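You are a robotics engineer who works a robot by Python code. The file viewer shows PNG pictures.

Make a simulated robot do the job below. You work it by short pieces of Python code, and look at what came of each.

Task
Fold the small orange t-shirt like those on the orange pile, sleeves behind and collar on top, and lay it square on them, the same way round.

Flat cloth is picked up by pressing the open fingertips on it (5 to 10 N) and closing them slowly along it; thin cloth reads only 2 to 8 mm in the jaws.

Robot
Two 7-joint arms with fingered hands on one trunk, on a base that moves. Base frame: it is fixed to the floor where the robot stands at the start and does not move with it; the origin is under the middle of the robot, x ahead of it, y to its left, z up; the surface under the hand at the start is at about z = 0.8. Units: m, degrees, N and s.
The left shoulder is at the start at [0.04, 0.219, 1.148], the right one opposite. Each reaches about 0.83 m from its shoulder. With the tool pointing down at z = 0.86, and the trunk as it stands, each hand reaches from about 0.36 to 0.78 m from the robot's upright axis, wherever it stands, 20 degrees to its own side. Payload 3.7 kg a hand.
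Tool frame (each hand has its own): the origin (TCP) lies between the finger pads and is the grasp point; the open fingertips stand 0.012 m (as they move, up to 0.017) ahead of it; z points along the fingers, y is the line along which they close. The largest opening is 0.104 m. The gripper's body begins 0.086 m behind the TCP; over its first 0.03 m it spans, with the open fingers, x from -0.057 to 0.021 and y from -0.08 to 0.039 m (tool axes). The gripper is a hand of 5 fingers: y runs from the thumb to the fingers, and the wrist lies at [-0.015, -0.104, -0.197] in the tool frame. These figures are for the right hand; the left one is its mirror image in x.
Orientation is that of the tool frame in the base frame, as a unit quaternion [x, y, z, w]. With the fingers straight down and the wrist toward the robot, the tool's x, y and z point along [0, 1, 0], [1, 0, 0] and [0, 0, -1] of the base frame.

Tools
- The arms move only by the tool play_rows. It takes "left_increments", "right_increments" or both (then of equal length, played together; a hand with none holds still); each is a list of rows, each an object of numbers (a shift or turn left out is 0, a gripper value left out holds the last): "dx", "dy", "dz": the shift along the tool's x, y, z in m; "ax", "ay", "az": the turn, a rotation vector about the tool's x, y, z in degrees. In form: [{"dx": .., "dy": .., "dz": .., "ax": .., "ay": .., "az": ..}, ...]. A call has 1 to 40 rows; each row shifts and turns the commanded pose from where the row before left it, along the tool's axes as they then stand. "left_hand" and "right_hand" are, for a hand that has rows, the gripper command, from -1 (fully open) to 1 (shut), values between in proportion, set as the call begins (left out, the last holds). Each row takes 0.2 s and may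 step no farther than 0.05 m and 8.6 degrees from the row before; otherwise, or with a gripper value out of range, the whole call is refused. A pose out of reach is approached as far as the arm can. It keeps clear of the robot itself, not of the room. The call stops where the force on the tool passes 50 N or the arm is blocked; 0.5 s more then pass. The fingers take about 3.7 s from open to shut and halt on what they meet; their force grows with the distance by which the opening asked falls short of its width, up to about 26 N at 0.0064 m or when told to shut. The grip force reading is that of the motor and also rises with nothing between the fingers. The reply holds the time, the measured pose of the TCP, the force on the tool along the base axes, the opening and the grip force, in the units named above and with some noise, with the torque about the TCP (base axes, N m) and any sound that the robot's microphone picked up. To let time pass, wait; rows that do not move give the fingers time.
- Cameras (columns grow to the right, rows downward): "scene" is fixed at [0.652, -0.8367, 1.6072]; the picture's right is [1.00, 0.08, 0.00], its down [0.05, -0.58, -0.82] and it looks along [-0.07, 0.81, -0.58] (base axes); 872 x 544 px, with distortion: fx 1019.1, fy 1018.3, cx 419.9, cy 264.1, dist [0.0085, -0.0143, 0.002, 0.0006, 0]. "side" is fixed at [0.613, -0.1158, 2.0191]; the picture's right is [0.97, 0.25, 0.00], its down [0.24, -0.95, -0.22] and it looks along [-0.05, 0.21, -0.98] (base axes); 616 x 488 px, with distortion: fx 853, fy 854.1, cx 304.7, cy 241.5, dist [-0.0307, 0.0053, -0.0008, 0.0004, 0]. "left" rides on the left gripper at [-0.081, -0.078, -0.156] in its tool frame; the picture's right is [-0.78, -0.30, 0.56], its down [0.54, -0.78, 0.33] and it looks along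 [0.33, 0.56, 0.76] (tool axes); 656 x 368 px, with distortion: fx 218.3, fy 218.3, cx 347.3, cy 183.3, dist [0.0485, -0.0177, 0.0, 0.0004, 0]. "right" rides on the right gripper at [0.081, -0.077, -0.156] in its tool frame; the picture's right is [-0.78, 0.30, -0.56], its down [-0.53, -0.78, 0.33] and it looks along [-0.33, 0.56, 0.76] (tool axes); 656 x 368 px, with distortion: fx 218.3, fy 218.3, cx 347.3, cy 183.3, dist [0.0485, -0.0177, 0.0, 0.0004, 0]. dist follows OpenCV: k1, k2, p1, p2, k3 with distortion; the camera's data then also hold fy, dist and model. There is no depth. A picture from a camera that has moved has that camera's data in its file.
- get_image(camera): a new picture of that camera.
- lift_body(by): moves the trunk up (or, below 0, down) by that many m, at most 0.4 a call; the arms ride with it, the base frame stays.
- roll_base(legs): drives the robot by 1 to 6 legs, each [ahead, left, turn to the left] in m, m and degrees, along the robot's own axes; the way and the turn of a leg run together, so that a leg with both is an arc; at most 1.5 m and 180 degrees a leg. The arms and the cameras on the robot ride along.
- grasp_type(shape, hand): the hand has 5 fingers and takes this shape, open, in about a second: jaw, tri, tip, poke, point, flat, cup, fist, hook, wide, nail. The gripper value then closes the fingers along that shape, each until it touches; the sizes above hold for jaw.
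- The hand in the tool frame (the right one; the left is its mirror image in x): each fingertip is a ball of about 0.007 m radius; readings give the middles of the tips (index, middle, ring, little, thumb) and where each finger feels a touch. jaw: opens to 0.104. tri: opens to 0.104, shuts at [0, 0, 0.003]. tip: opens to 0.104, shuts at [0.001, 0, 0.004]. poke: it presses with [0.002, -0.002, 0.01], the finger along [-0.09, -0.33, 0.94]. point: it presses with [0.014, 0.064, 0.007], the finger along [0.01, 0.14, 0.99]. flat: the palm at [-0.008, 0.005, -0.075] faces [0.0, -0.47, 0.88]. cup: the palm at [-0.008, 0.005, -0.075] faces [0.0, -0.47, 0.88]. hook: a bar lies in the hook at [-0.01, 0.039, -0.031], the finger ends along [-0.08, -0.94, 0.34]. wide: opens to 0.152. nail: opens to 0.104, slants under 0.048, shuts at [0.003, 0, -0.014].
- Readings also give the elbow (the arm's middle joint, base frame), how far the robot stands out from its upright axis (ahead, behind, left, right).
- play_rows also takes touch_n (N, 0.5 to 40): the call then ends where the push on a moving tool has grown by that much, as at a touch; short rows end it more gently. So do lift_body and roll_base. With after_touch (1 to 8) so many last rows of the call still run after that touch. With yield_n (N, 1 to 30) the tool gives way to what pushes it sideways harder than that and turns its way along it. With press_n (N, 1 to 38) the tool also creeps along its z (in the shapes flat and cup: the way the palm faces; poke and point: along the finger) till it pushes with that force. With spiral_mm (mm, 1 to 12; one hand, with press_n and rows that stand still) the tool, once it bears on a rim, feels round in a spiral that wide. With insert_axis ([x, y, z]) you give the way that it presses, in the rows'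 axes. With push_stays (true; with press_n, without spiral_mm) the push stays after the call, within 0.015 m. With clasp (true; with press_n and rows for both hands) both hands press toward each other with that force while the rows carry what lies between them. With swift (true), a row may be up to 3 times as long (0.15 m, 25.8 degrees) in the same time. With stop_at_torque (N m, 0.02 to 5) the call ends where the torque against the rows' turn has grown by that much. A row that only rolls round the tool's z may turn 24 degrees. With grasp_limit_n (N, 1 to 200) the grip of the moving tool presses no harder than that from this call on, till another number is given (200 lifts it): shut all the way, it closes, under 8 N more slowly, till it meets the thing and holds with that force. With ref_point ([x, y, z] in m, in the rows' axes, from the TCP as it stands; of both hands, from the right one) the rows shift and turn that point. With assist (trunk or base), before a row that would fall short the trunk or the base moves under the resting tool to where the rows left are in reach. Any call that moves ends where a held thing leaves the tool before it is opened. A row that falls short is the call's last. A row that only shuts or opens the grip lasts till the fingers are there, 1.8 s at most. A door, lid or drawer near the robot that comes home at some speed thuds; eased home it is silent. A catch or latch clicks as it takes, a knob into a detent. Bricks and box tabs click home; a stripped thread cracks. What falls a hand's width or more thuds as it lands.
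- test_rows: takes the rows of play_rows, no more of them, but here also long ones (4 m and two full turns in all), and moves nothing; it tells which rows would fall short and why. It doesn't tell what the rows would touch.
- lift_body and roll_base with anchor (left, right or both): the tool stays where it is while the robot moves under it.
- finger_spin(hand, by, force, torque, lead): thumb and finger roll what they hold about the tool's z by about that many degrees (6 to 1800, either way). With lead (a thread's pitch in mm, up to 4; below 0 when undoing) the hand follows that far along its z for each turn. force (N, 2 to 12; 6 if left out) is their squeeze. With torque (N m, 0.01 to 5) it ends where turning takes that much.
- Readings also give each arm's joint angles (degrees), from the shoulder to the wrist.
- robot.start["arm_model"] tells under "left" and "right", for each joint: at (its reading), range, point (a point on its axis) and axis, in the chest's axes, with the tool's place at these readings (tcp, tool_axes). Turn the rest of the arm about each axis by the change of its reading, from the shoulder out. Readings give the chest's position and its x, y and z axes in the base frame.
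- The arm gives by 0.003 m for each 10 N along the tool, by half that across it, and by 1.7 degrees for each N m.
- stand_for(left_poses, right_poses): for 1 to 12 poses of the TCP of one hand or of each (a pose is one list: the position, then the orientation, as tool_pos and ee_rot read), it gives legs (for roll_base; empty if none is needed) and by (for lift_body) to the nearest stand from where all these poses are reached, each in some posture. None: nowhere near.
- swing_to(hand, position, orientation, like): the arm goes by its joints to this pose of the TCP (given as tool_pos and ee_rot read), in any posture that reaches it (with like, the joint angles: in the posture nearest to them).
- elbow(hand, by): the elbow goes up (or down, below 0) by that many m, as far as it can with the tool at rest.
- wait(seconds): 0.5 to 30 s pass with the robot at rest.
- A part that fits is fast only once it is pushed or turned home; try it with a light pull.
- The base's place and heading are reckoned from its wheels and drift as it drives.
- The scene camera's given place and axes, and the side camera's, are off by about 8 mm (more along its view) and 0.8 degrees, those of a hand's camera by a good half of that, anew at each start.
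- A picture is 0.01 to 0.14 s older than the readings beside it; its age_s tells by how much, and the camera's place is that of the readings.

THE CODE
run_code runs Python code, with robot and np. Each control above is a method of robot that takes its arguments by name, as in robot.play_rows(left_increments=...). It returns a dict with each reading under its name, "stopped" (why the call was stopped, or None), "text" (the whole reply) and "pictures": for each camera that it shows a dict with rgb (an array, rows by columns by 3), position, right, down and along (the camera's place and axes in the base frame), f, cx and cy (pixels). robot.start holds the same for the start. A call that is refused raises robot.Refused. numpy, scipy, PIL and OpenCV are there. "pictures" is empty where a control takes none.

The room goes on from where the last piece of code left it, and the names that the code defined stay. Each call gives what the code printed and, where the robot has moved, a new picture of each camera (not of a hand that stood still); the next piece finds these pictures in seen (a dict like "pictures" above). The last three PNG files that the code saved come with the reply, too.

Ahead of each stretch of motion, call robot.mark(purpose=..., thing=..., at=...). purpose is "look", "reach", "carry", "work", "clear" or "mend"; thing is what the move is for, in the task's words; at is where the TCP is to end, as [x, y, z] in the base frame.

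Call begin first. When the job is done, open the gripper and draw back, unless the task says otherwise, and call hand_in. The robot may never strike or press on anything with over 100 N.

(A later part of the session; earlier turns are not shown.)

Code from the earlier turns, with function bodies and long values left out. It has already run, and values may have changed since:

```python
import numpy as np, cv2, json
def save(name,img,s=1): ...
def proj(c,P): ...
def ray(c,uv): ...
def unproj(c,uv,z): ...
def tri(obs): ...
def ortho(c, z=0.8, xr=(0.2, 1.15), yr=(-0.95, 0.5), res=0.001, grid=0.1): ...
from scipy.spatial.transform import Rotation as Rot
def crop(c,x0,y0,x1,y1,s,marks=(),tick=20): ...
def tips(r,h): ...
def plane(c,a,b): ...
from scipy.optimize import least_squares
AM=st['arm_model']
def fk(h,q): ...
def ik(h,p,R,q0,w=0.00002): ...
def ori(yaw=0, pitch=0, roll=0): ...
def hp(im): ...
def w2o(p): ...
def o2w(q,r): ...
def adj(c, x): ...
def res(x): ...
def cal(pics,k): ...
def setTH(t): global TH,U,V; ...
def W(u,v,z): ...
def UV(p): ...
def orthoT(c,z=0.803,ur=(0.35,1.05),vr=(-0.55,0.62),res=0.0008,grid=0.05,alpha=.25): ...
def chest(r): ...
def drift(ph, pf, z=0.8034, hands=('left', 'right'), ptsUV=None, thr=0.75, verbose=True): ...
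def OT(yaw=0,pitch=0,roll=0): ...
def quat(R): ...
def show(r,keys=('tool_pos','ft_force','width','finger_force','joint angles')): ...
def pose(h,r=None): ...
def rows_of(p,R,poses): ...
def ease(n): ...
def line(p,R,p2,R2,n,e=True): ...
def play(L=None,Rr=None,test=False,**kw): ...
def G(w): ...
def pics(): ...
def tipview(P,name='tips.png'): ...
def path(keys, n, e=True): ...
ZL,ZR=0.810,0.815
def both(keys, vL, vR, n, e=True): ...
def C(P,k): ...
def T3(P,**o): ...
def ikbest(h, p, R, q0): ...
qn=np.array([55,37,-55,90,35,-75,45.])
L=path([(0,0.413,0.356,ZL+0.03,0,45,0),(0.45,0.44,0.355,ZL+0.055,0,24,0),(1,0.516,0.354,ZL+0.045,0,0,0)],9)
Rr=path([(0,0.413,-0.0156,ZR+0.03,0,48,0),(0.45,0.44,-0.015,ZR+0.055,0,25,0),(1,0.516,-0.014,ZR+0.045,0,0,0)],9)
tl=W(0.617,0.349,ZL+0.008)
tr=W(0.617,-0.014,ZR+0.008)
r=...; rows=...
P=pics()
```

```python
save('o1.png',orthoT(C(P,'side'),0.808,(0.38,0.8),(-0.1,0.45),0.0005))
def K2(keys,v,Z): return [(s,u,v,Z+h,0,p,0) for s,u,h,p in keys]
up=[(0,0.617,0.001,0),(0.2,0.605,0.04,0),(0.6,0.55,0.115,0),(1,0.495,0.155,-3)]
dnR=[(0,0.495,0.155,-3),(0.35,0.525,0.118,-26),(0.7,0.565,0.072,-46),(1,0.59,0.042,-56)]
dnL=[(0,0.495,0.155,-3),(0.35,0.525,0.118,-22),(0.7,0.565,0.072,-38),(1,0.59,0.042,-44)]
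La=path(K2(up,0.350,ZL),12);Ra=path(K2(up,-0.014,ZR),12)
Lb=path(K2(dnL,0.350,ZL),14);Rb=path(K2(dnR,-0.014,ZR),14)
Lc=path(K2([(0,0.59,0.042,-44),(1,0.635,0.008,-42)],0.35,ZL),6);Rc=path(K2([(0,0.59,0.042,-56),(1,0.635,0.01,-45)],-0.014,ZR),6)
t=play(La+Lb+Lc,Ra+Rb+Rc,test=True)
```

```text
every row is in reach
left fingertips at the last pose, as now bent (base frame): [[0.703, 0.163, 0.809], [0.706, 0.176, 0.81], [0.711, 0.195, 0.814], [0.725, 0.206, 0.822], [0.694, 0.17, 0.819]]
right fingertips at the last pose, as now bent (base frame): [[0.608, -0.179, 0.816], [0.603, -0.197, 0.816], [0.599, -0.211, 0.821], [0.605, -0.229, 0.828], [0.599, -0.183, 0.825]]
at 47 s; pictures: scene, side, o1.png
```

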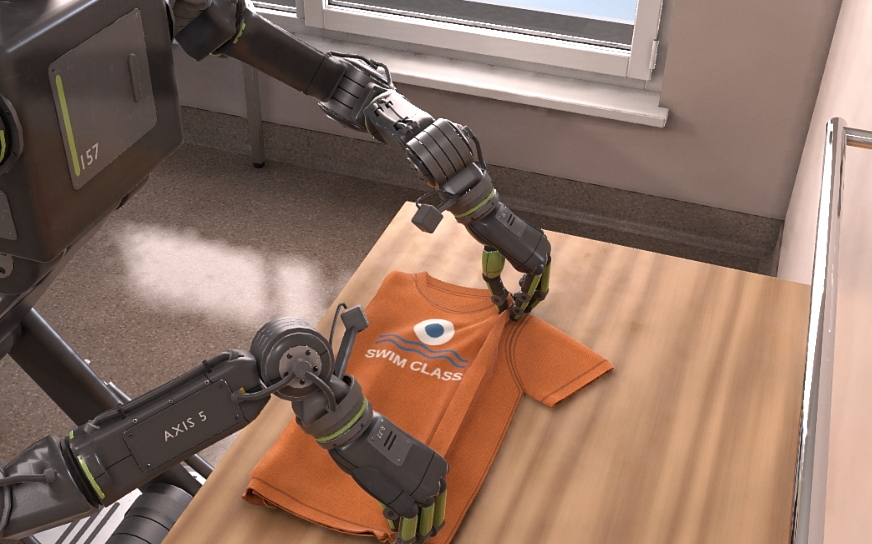

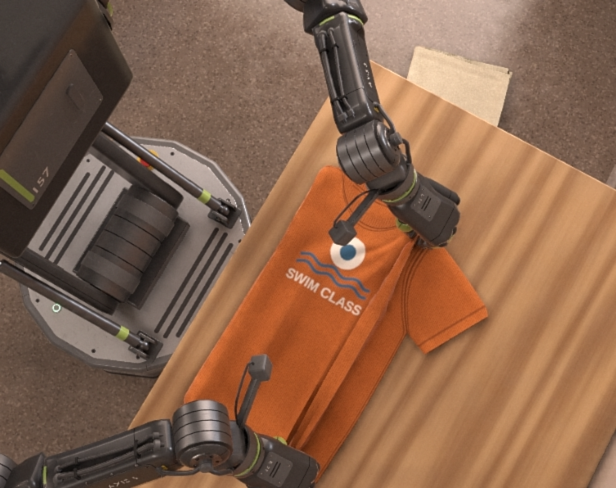

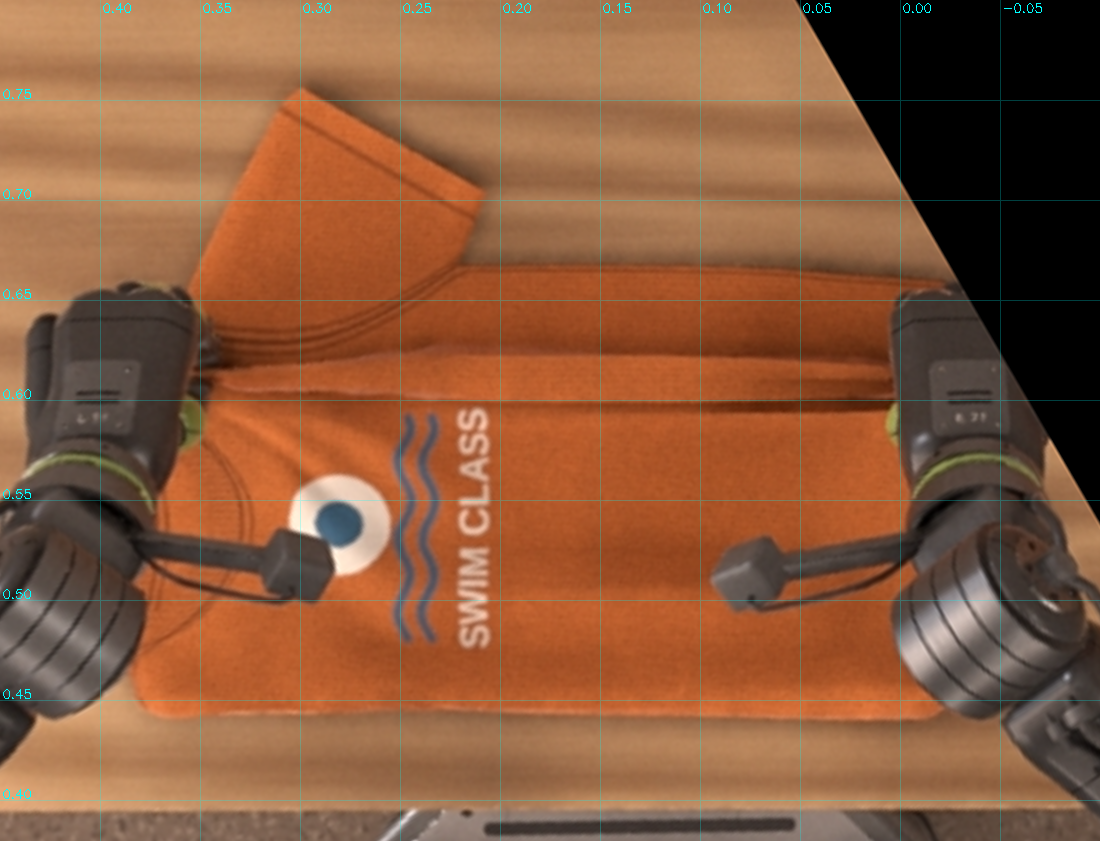

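```python
up=[(0,0.617,0.001,0),(0.2,0.603,0.04,0),(0.6,0.54,0.118,-2),(1,0.468,0.16,-8)]
La=path(K2(up,0.3505,ZL),16);Ra=path(K2(up,-0.014,ZR),16)
dnR=[(0,0.468,0.16,-8),(0.35,0.495,0.12,-26),(0.7,0.535,0.072,-46),(1,0.56,0.042,-56)]
dnL=[(0,0.468,0.16,-8),(0.35,0.495,0.12,-22),(0.7,0.535,0.072,-38),(1,0.56,0.042,-44)]
Lb=path(K2(dnL,0.3505,ZL),14);Rb=path(K2(dnR,-0.014,ZR),14)
t=play(La+Lb,Ra+Rb,test=True)
if 'every row is in reach' in t['text']:
    robot.mark(purpose="work",thing="small orange t-shirt",at=La[-1][0].tolist())
    r=play(La,Ra);P=pics();tipview(P)
```

```text
every row is in reach
left fingertips at the last pose, as now bent (base frame): [[0.631, 0.183, 0.843], [0.634, 0.197, 0.844], [0.639, 0.215, 0.848], [0.653, 0.227, 0.856], [0.622, 0.191, 0.854]]
right fingertips at the last pose, as now bent (base frame): [[0.536, -0.158, 0.848], [0.53, -0.176, 0.849], [0.527, -0.191, 0.853], [0.535, -0.209, 0.858], [0.528, -0.163, 0.859]]
t 50.9 stopped None
left uvz [0.4682 0.3516 0.9667] ypr [ 0.  -8.2  0. ] F [-0.1 -0.5 -0.1] w 0.0 gf 26.3 q [63, 50, -52, 139, 60, -107, 72]
right uvz [ 0.4688 -0.015   0.9723] ypr [-0.2 -8.3 -0.2] F [ 0.3  0.6 -0.2] w 0.0 gf 26.1 q [60, 54, -48, 139, 62, -106, 69]
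at 51 s; pictures: scene, right, left, side, tips.png
```

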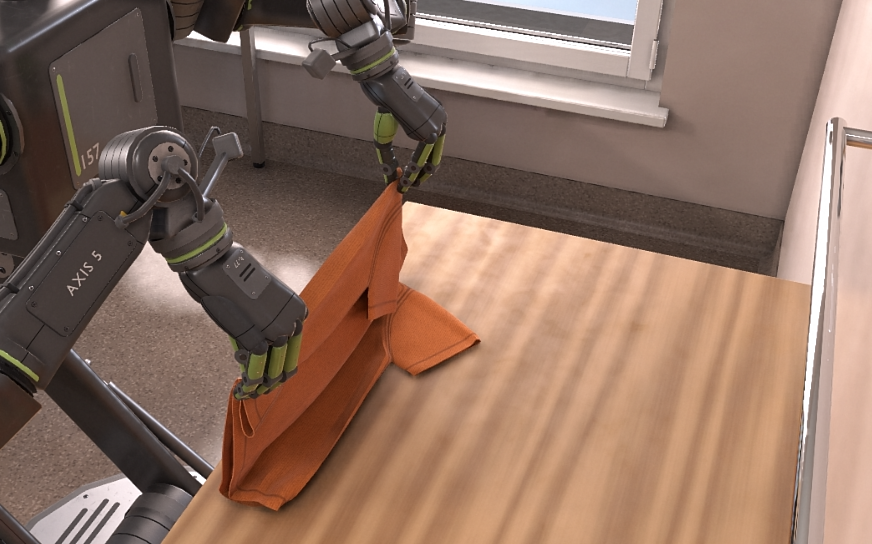

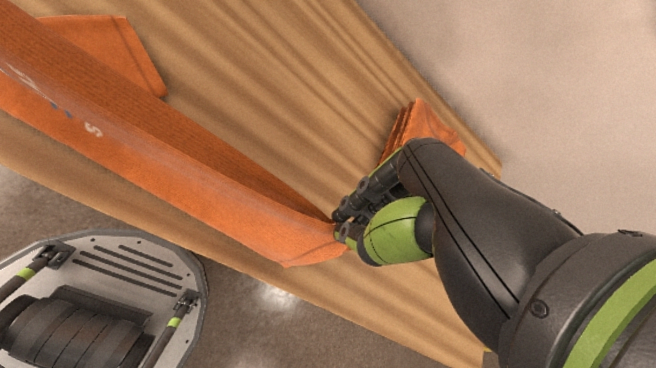

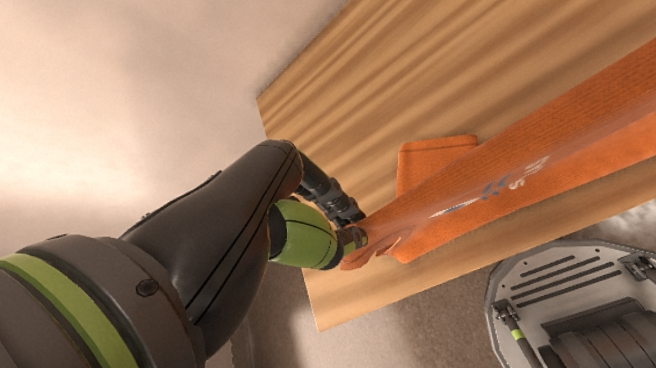

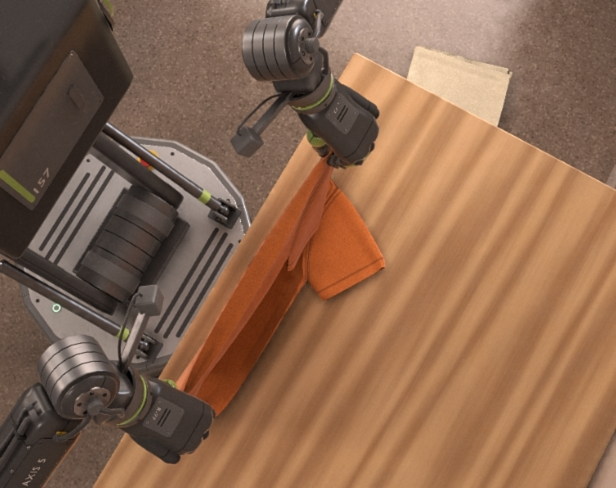

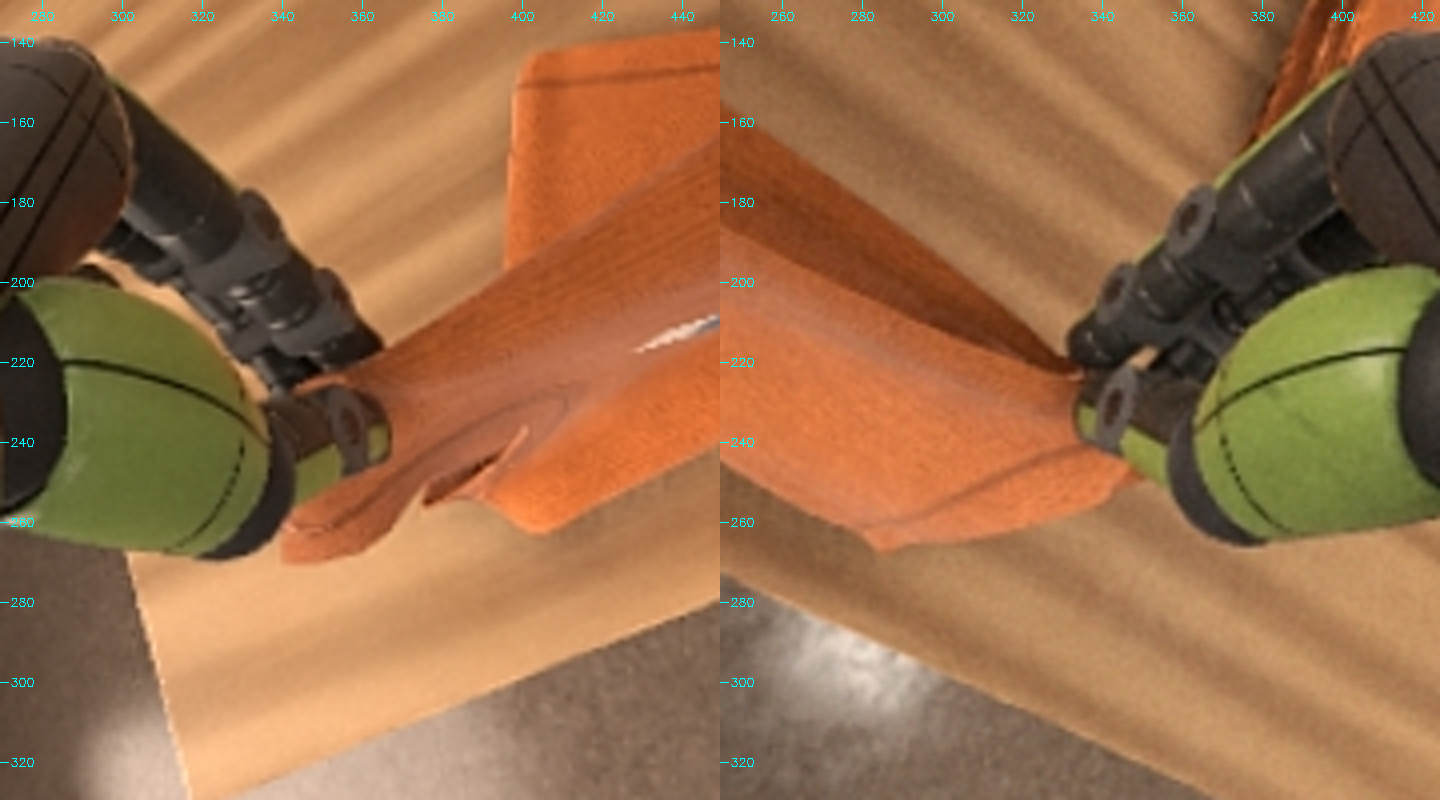

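```python
save('a.png',crop(P['scene'],330,160,500,390,4.5));save('b.png',crop(P['scene'],190,330,380,530,5));save('c.png',crop(P['side'],240,150,400,320,6))
```

```text
at 51 s; pictures: a.png, b.png, c.png
```

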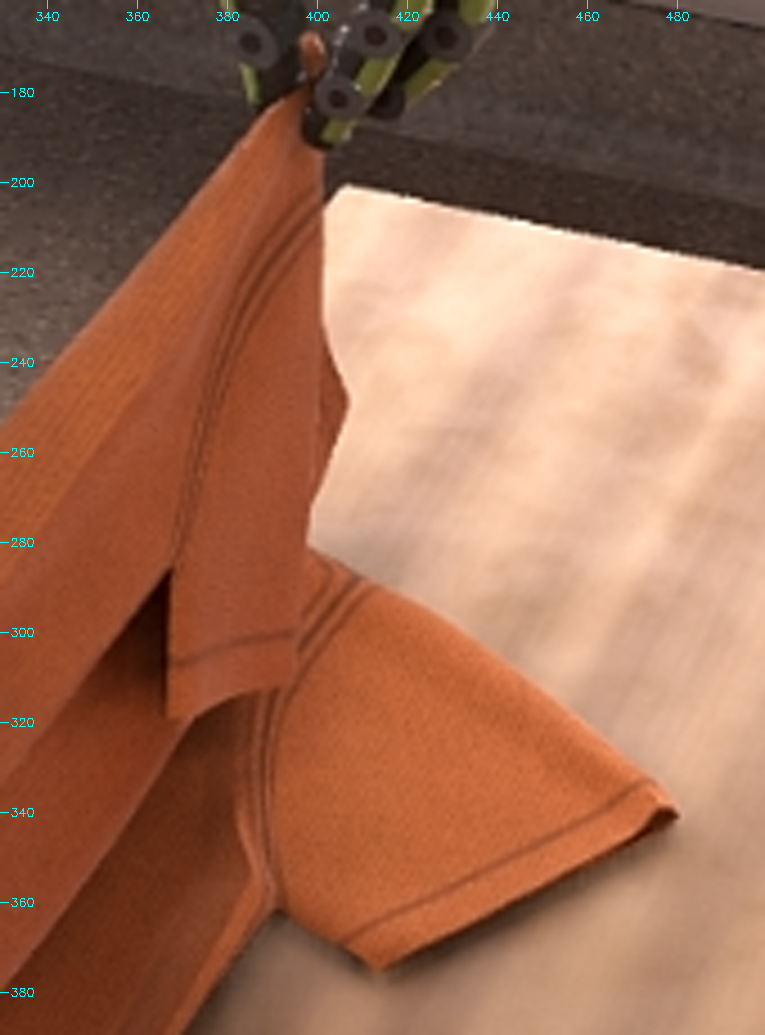

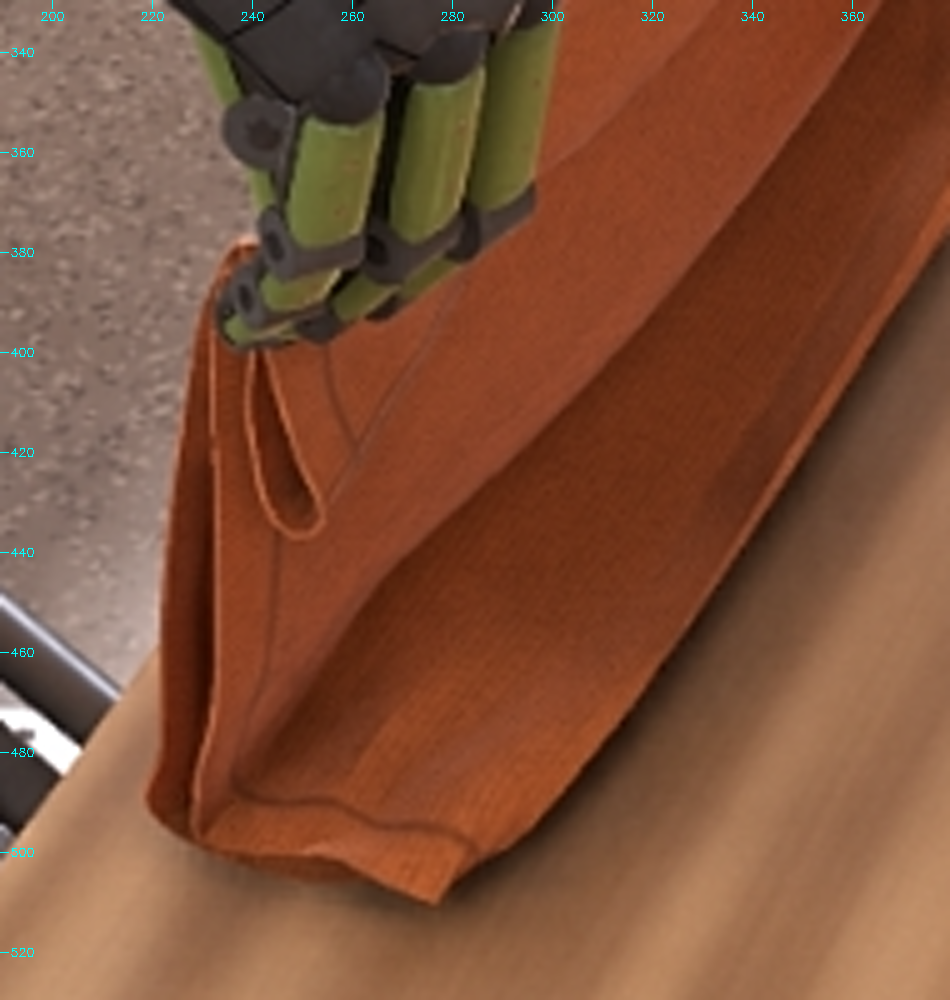

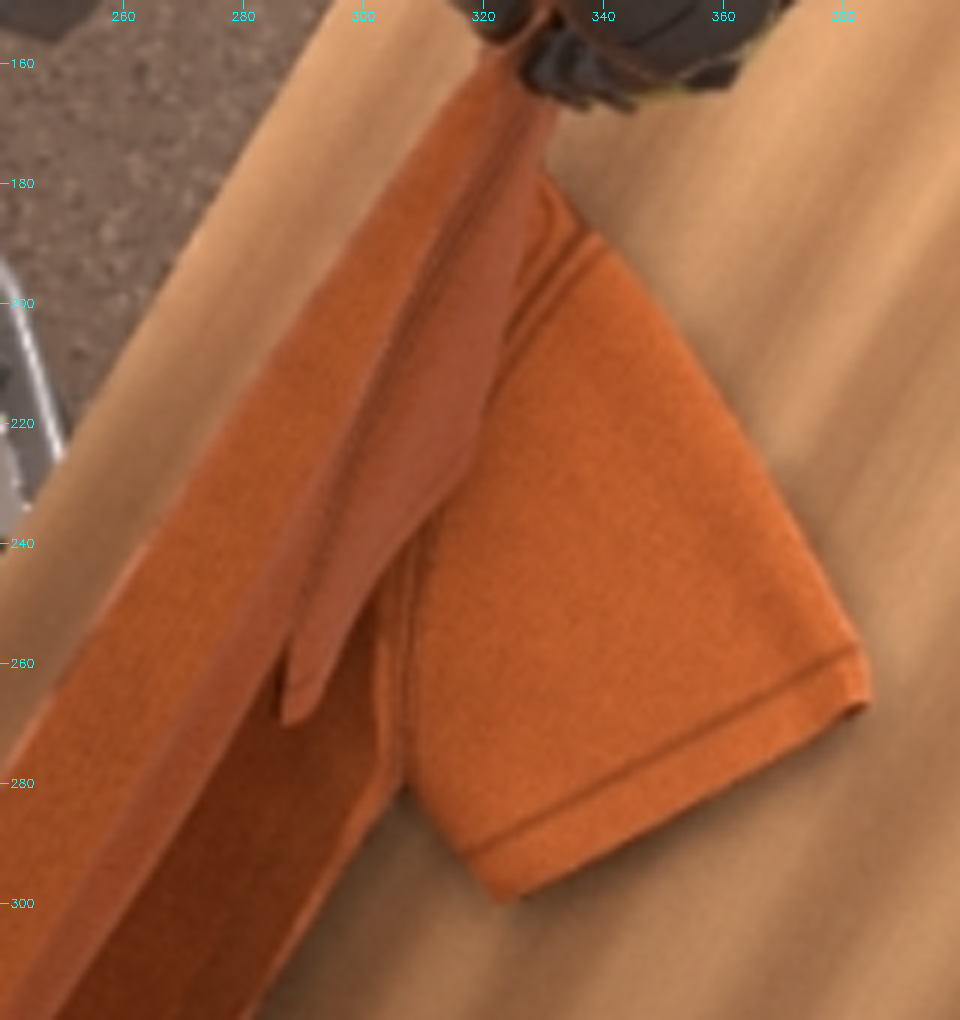

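```python
T3(P,scene=(394.5,311),side=(317,227));T3(P,scene=(367,318),side=(289,269));T3(P,scene=(479,340),side=(384,265));T3(P,scene=(391,361),side=(307,281))
```

```text
[0.4826 0.2887 0.8183] [[0.0, -0.0], [-0.0, -0.1]]
[0.4828 0.2077 0.8677] [[1.7, 0.1], [-1.4, -0.3]]
[0.5929 0.2913 0.8029] [[0.2, -0.0], [-0.1, -0.1]]
[0.5079 0.215  0.8041] [[0.5, 0.0], [-0.3, -0.1]]
at 51 s; pictures: none, as the robot has not moved
```

```python
dn=[(0,0.4685,0.157,-8.2),(0.18,0.461,0.157,-21),(0.34,0.482,0.141,-29),(0.6,0.52,0.108,-37),(1,0.572,0.05,-46)]
Lb=path(K2(dn,0.351,ZL),18);Rb=path(K2(dn,-0.0145,ZR),18)
t=play(Lb,Rb,test=True)
if 'every row is in reach' in t['text']:
    robot.mark(purpose="work",thing="small orange t-shirt",at=W(0.609,0.351,ZL+0.008).tolist())
    r=play(Lb,Rb);P=pics();tipview(P);save('b.png',crop(P['scene'],230,380,460,544,5))
```

```text
every row is in reach
left fingertips at the last pose, as now bent (base frame): [[0.642, 0.18, 0.855], [0.645, 0.194, 0.855], [0.65, 0.212, 0.859], [0.665, 0.223, 0.867], [0.633, 0.187, 0.865]]
right fingertips at the last pose, as now bent (base frame): [[0.548, -0.16, 0.859], [0.542, -0.179, 0.86], [0.538, -0.193, 0.864], [0.546, -0.211, 0.871], [0.54, -0.165, 0.868]]
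t 55.8 stopped None
left uvz [0.5712 0.3499 0.8601] ypr [ -0.2 -46.1  -0.4] F [-0.3 -0.7  0.2] w 0.0 gf 26.3 q [72, 32, -74, 77, 80, -99, 43]
right uvz [ 0.5722 -0.0142  0.8645] ypr [  0.3 -45.7  -0. ] F [-0.1  0.4  0.2] w 0.0 gf 26.1 q [71, 35, -71, 78, 79, -100, 41]
at 56 s; pictures: scene, right, left, side, tips.png, b.png
```

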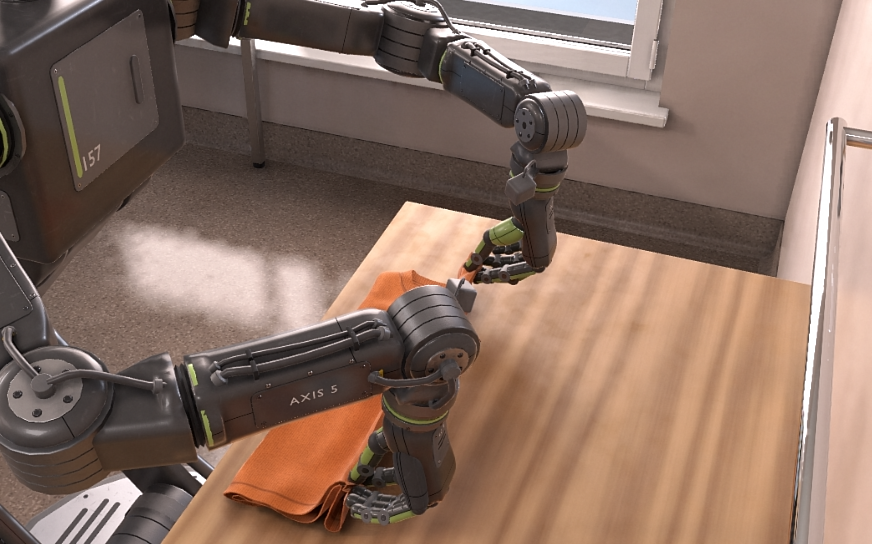

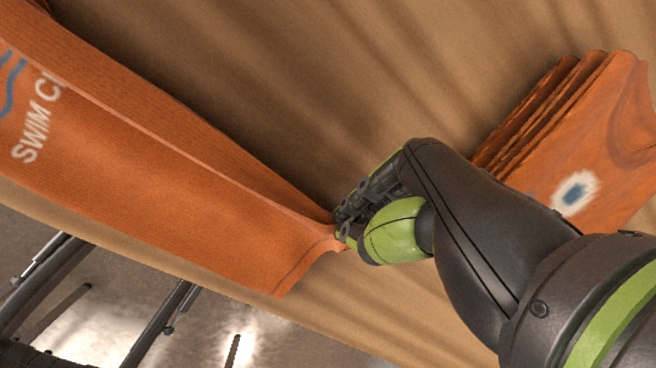

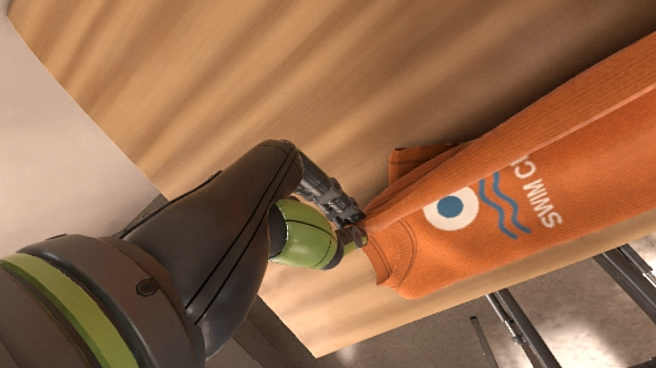

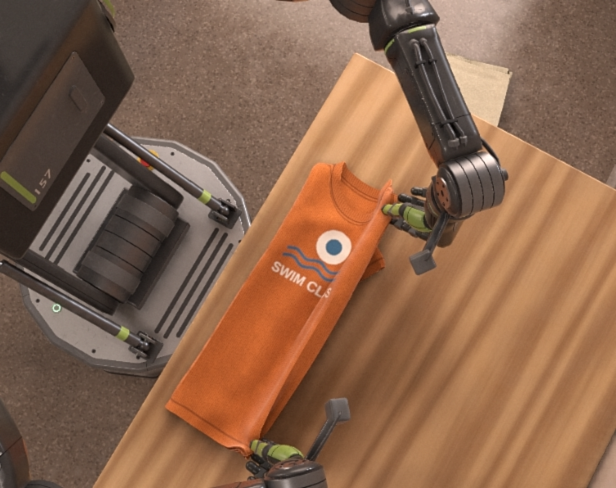

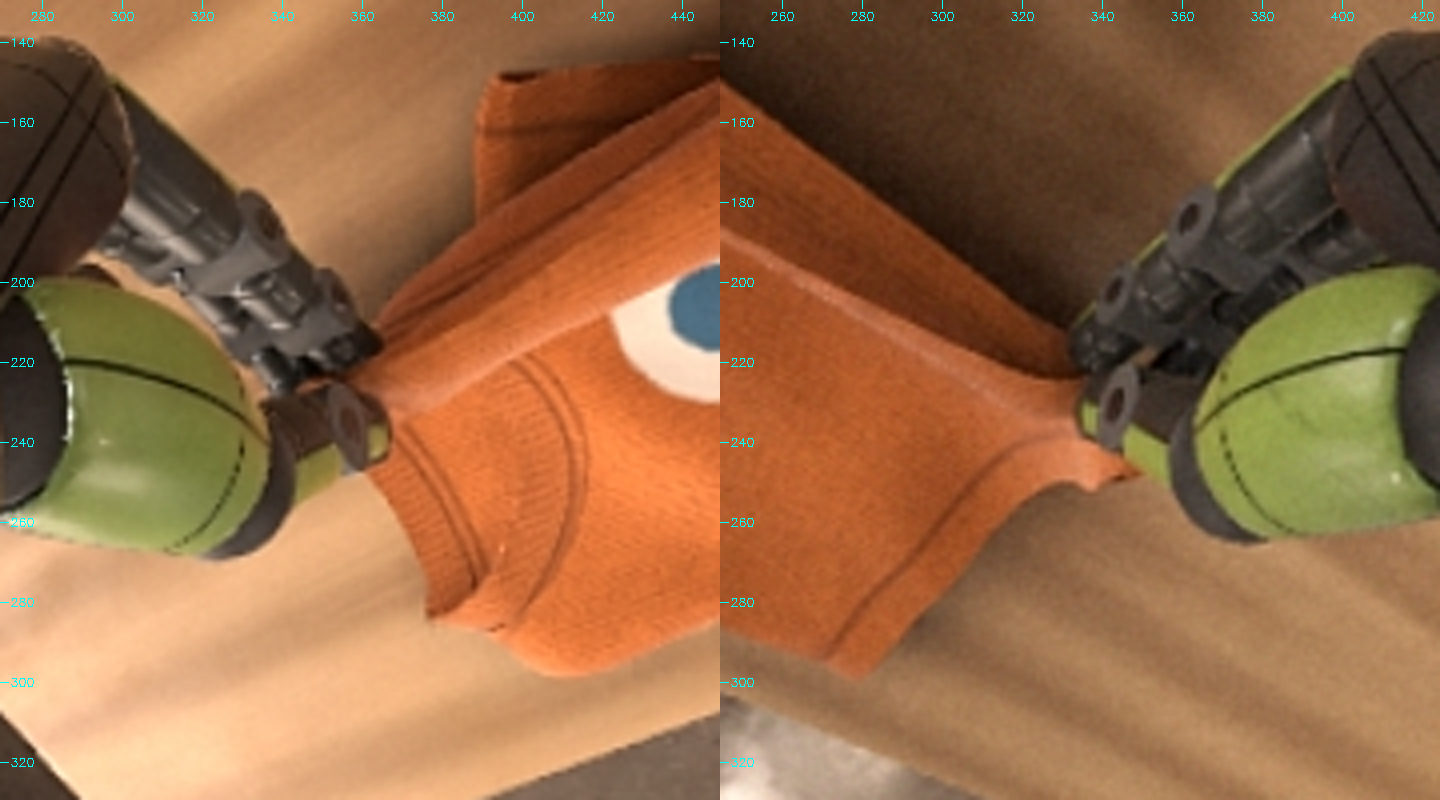

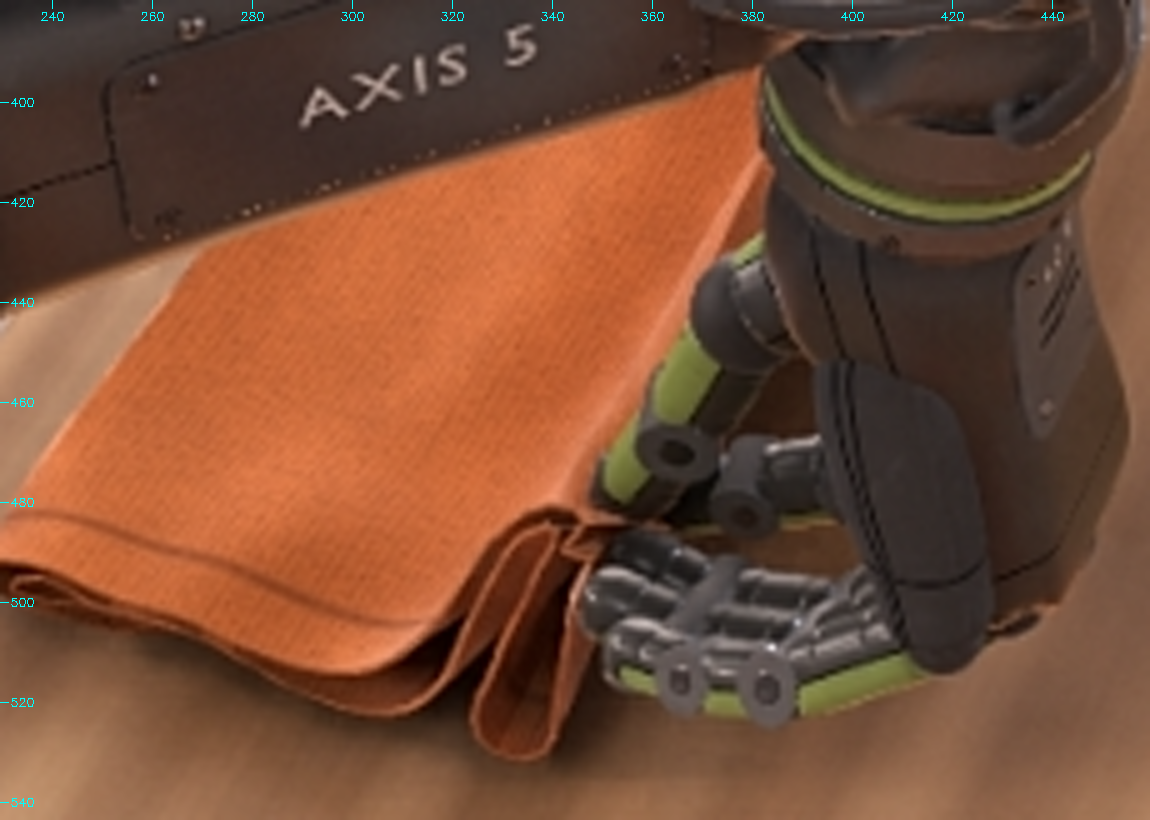

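```python
dn=[(0,0.572,0.05,-46),(0.55,0.595,0.027,-44),(1,0.610,0.011,-39)]
Lb=path(K2(dn,0.350,ZL),7);Rb=path(K2(dn,-0.014,ZR),7)
r=play(Lb,Rb);P=pics();save('o1.png',orthoT(C(P,'side'),0.812,(0.38,0.72),(-0.1,0.45),0.0005));save('b.png',crop(P['scene'],210,400,460,544,5))
```

```text
t 61.2 stopped None
left uvz [0.6099 0.3495 0.8217] ypr [ -0.3 -39.1   0.1] F [ 0.3 -0.3  0.1] w 0.0 gf 25.8 q [70, 29, -75, 71, 73, -90, 39]
right uvz [ 0.6096 -0.0136  0.8259] ypr [  0.  -39.7   0.2] F [-0.2  0.7  0.4] w 0.0 gf 26.0 q [69, 32, -72, 72, 73, -92, 38]
at 61 s; pictures: scene, right, left, side, o1.png, b.png
```

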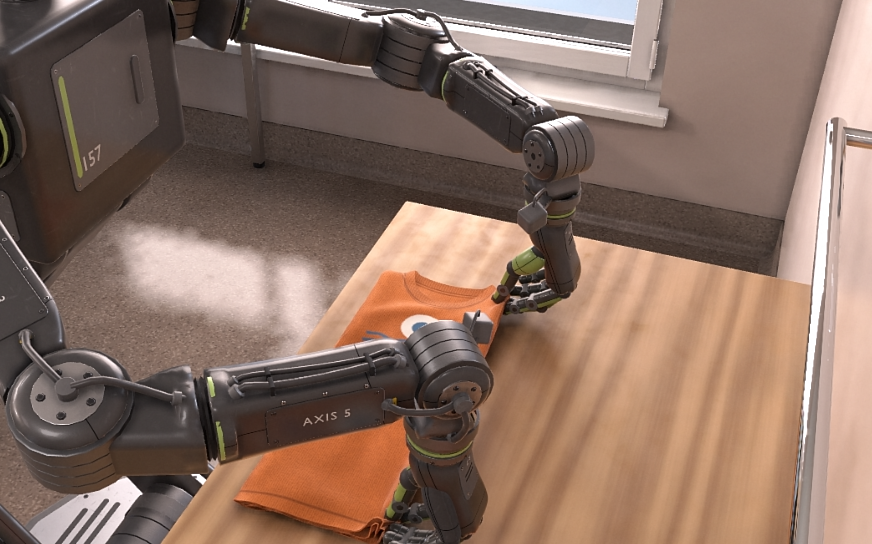

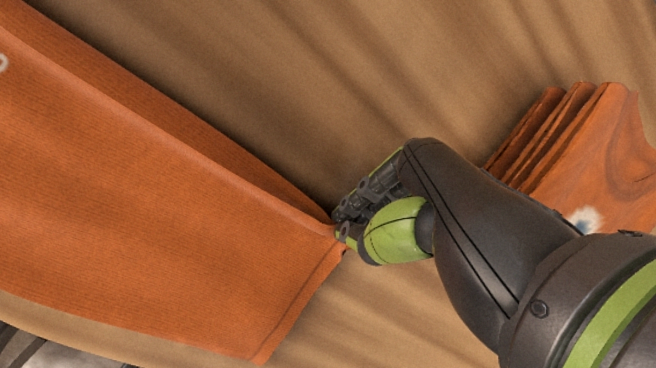

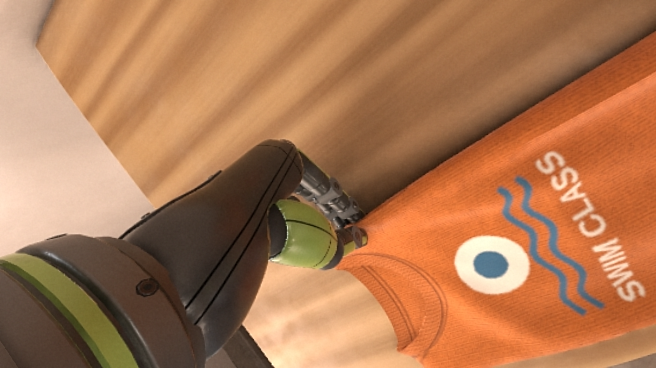

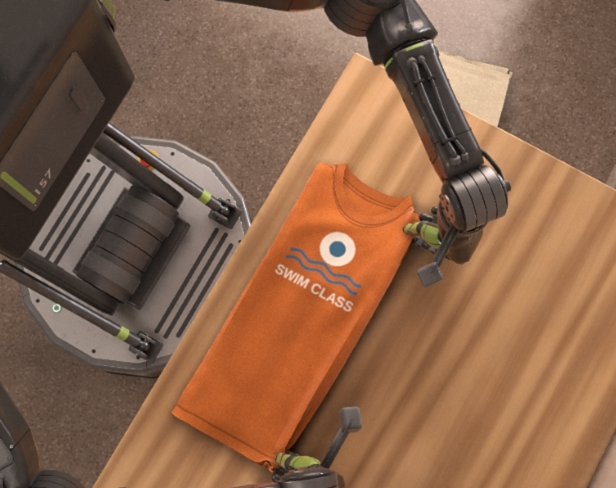

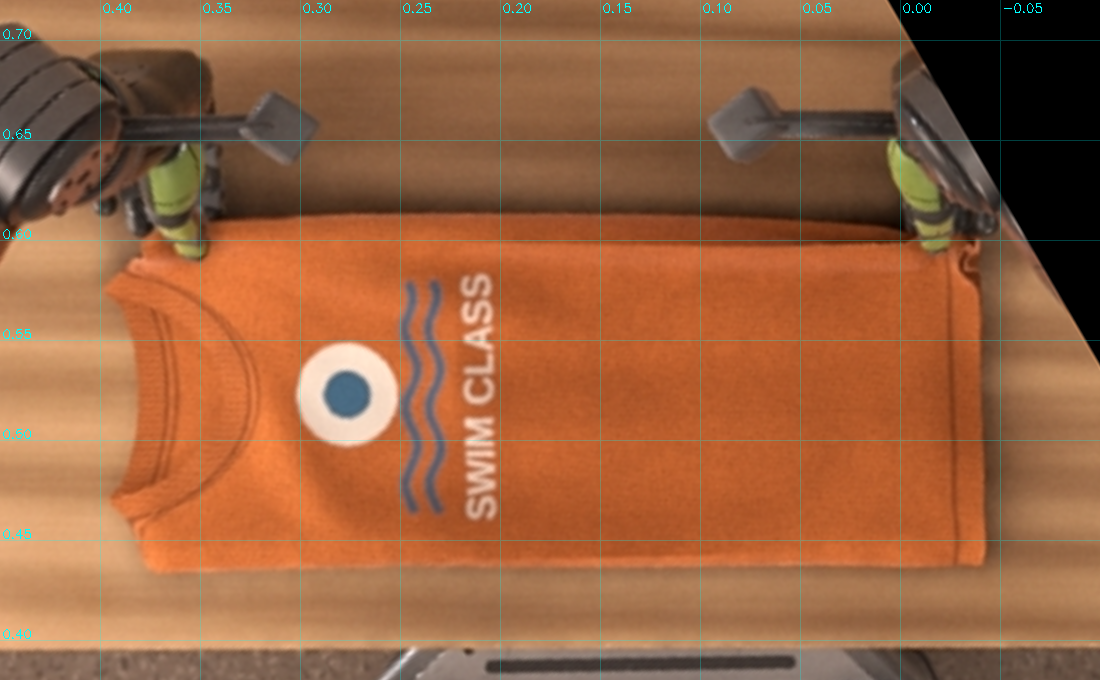

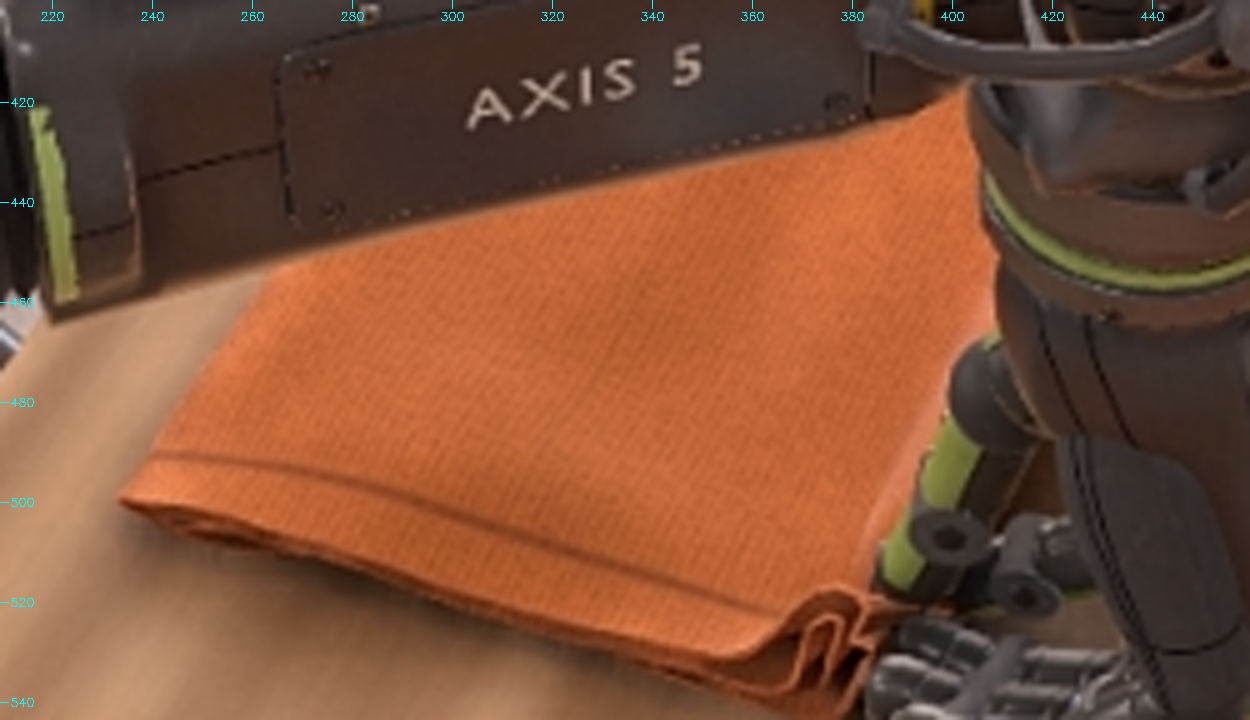

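```python
r=play([(W(u,0.3497,ZL+h),OT(0,-38,0)) for u,h in[(0.614,0.010),(0.618,0.008)]],[(W(u,-0.0137,ZR+h),OT(0,-38,0)) for u,h in[(0.615,0.010),(0.620,0.008)]])
robot.mark(purpose="clear",thing="small orange t-shirt",at=W(0.65,0.35,ZL+0.06).tolist())
hs=[(0.619,0.009,-38),(0.619,0.011,-38),(0.619,0.012,-38),(0.619,0.013,-38),(0.620,0.013,-38),(0.626,0.015,-37),(0.636,0.018,-35),(0.646,0.026,-31),(0.652,0.042,-25),(0.652,0.06,-19)]
r=play([(W(u,0.3497,ZL+h),OT(0,p,0)) for u,h,p in hs],[(W(u+0.001,-0.0137,ZR+h),OT(0,p,0)) for u,h,p in hs],left_hand=G(0.024),right_hand=G(0.024))
P=pics();save('o1.png',orthoT(C(P,'side'),0.812,(0.38,0.72),(-0.1,0.45),0.0005));save('b.png',crop(P['scene'],210,400,460,544,5))
```

```text
t 62.0 stopped None
left uvz [0.6181 0.35   0.8173] ypr [  0.1 -38.1  -0.1] F [-0.1 -0.3  0.3] w 0.0 gf 26.0 q [70, 28, -75, 69, 72, -89, 38]
right uvz [ 0.6198 -0.0141  0.8227] ypr [ -0.2 -37.9   0. ] F [-0.4  0.6  0.3] w 0.0 gf 25.9 q [69, 31, -72, 70, 71, -90, 37]
t 64.9 stopped None
left uvz [0.6513 0.3492 0.8707] ypr [ -0.1 -18.7  -0.1] F [ 0.1 -0.4 -0.1] w 0.0251 gf 0.0 q [73, 35, -74, 85, 62, -82, 48]
right uvz [ 0.6528 -0.014   0.8753] ypr [  0.3 -18.7  -0. ] F [-0.   0.1  0.4] w 0.025 gf 0.0 q [72, 38, -72, 86, 62, -83, 45]
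at 65 s; pictures: scene, right, left, side, o1.png, b.png
```

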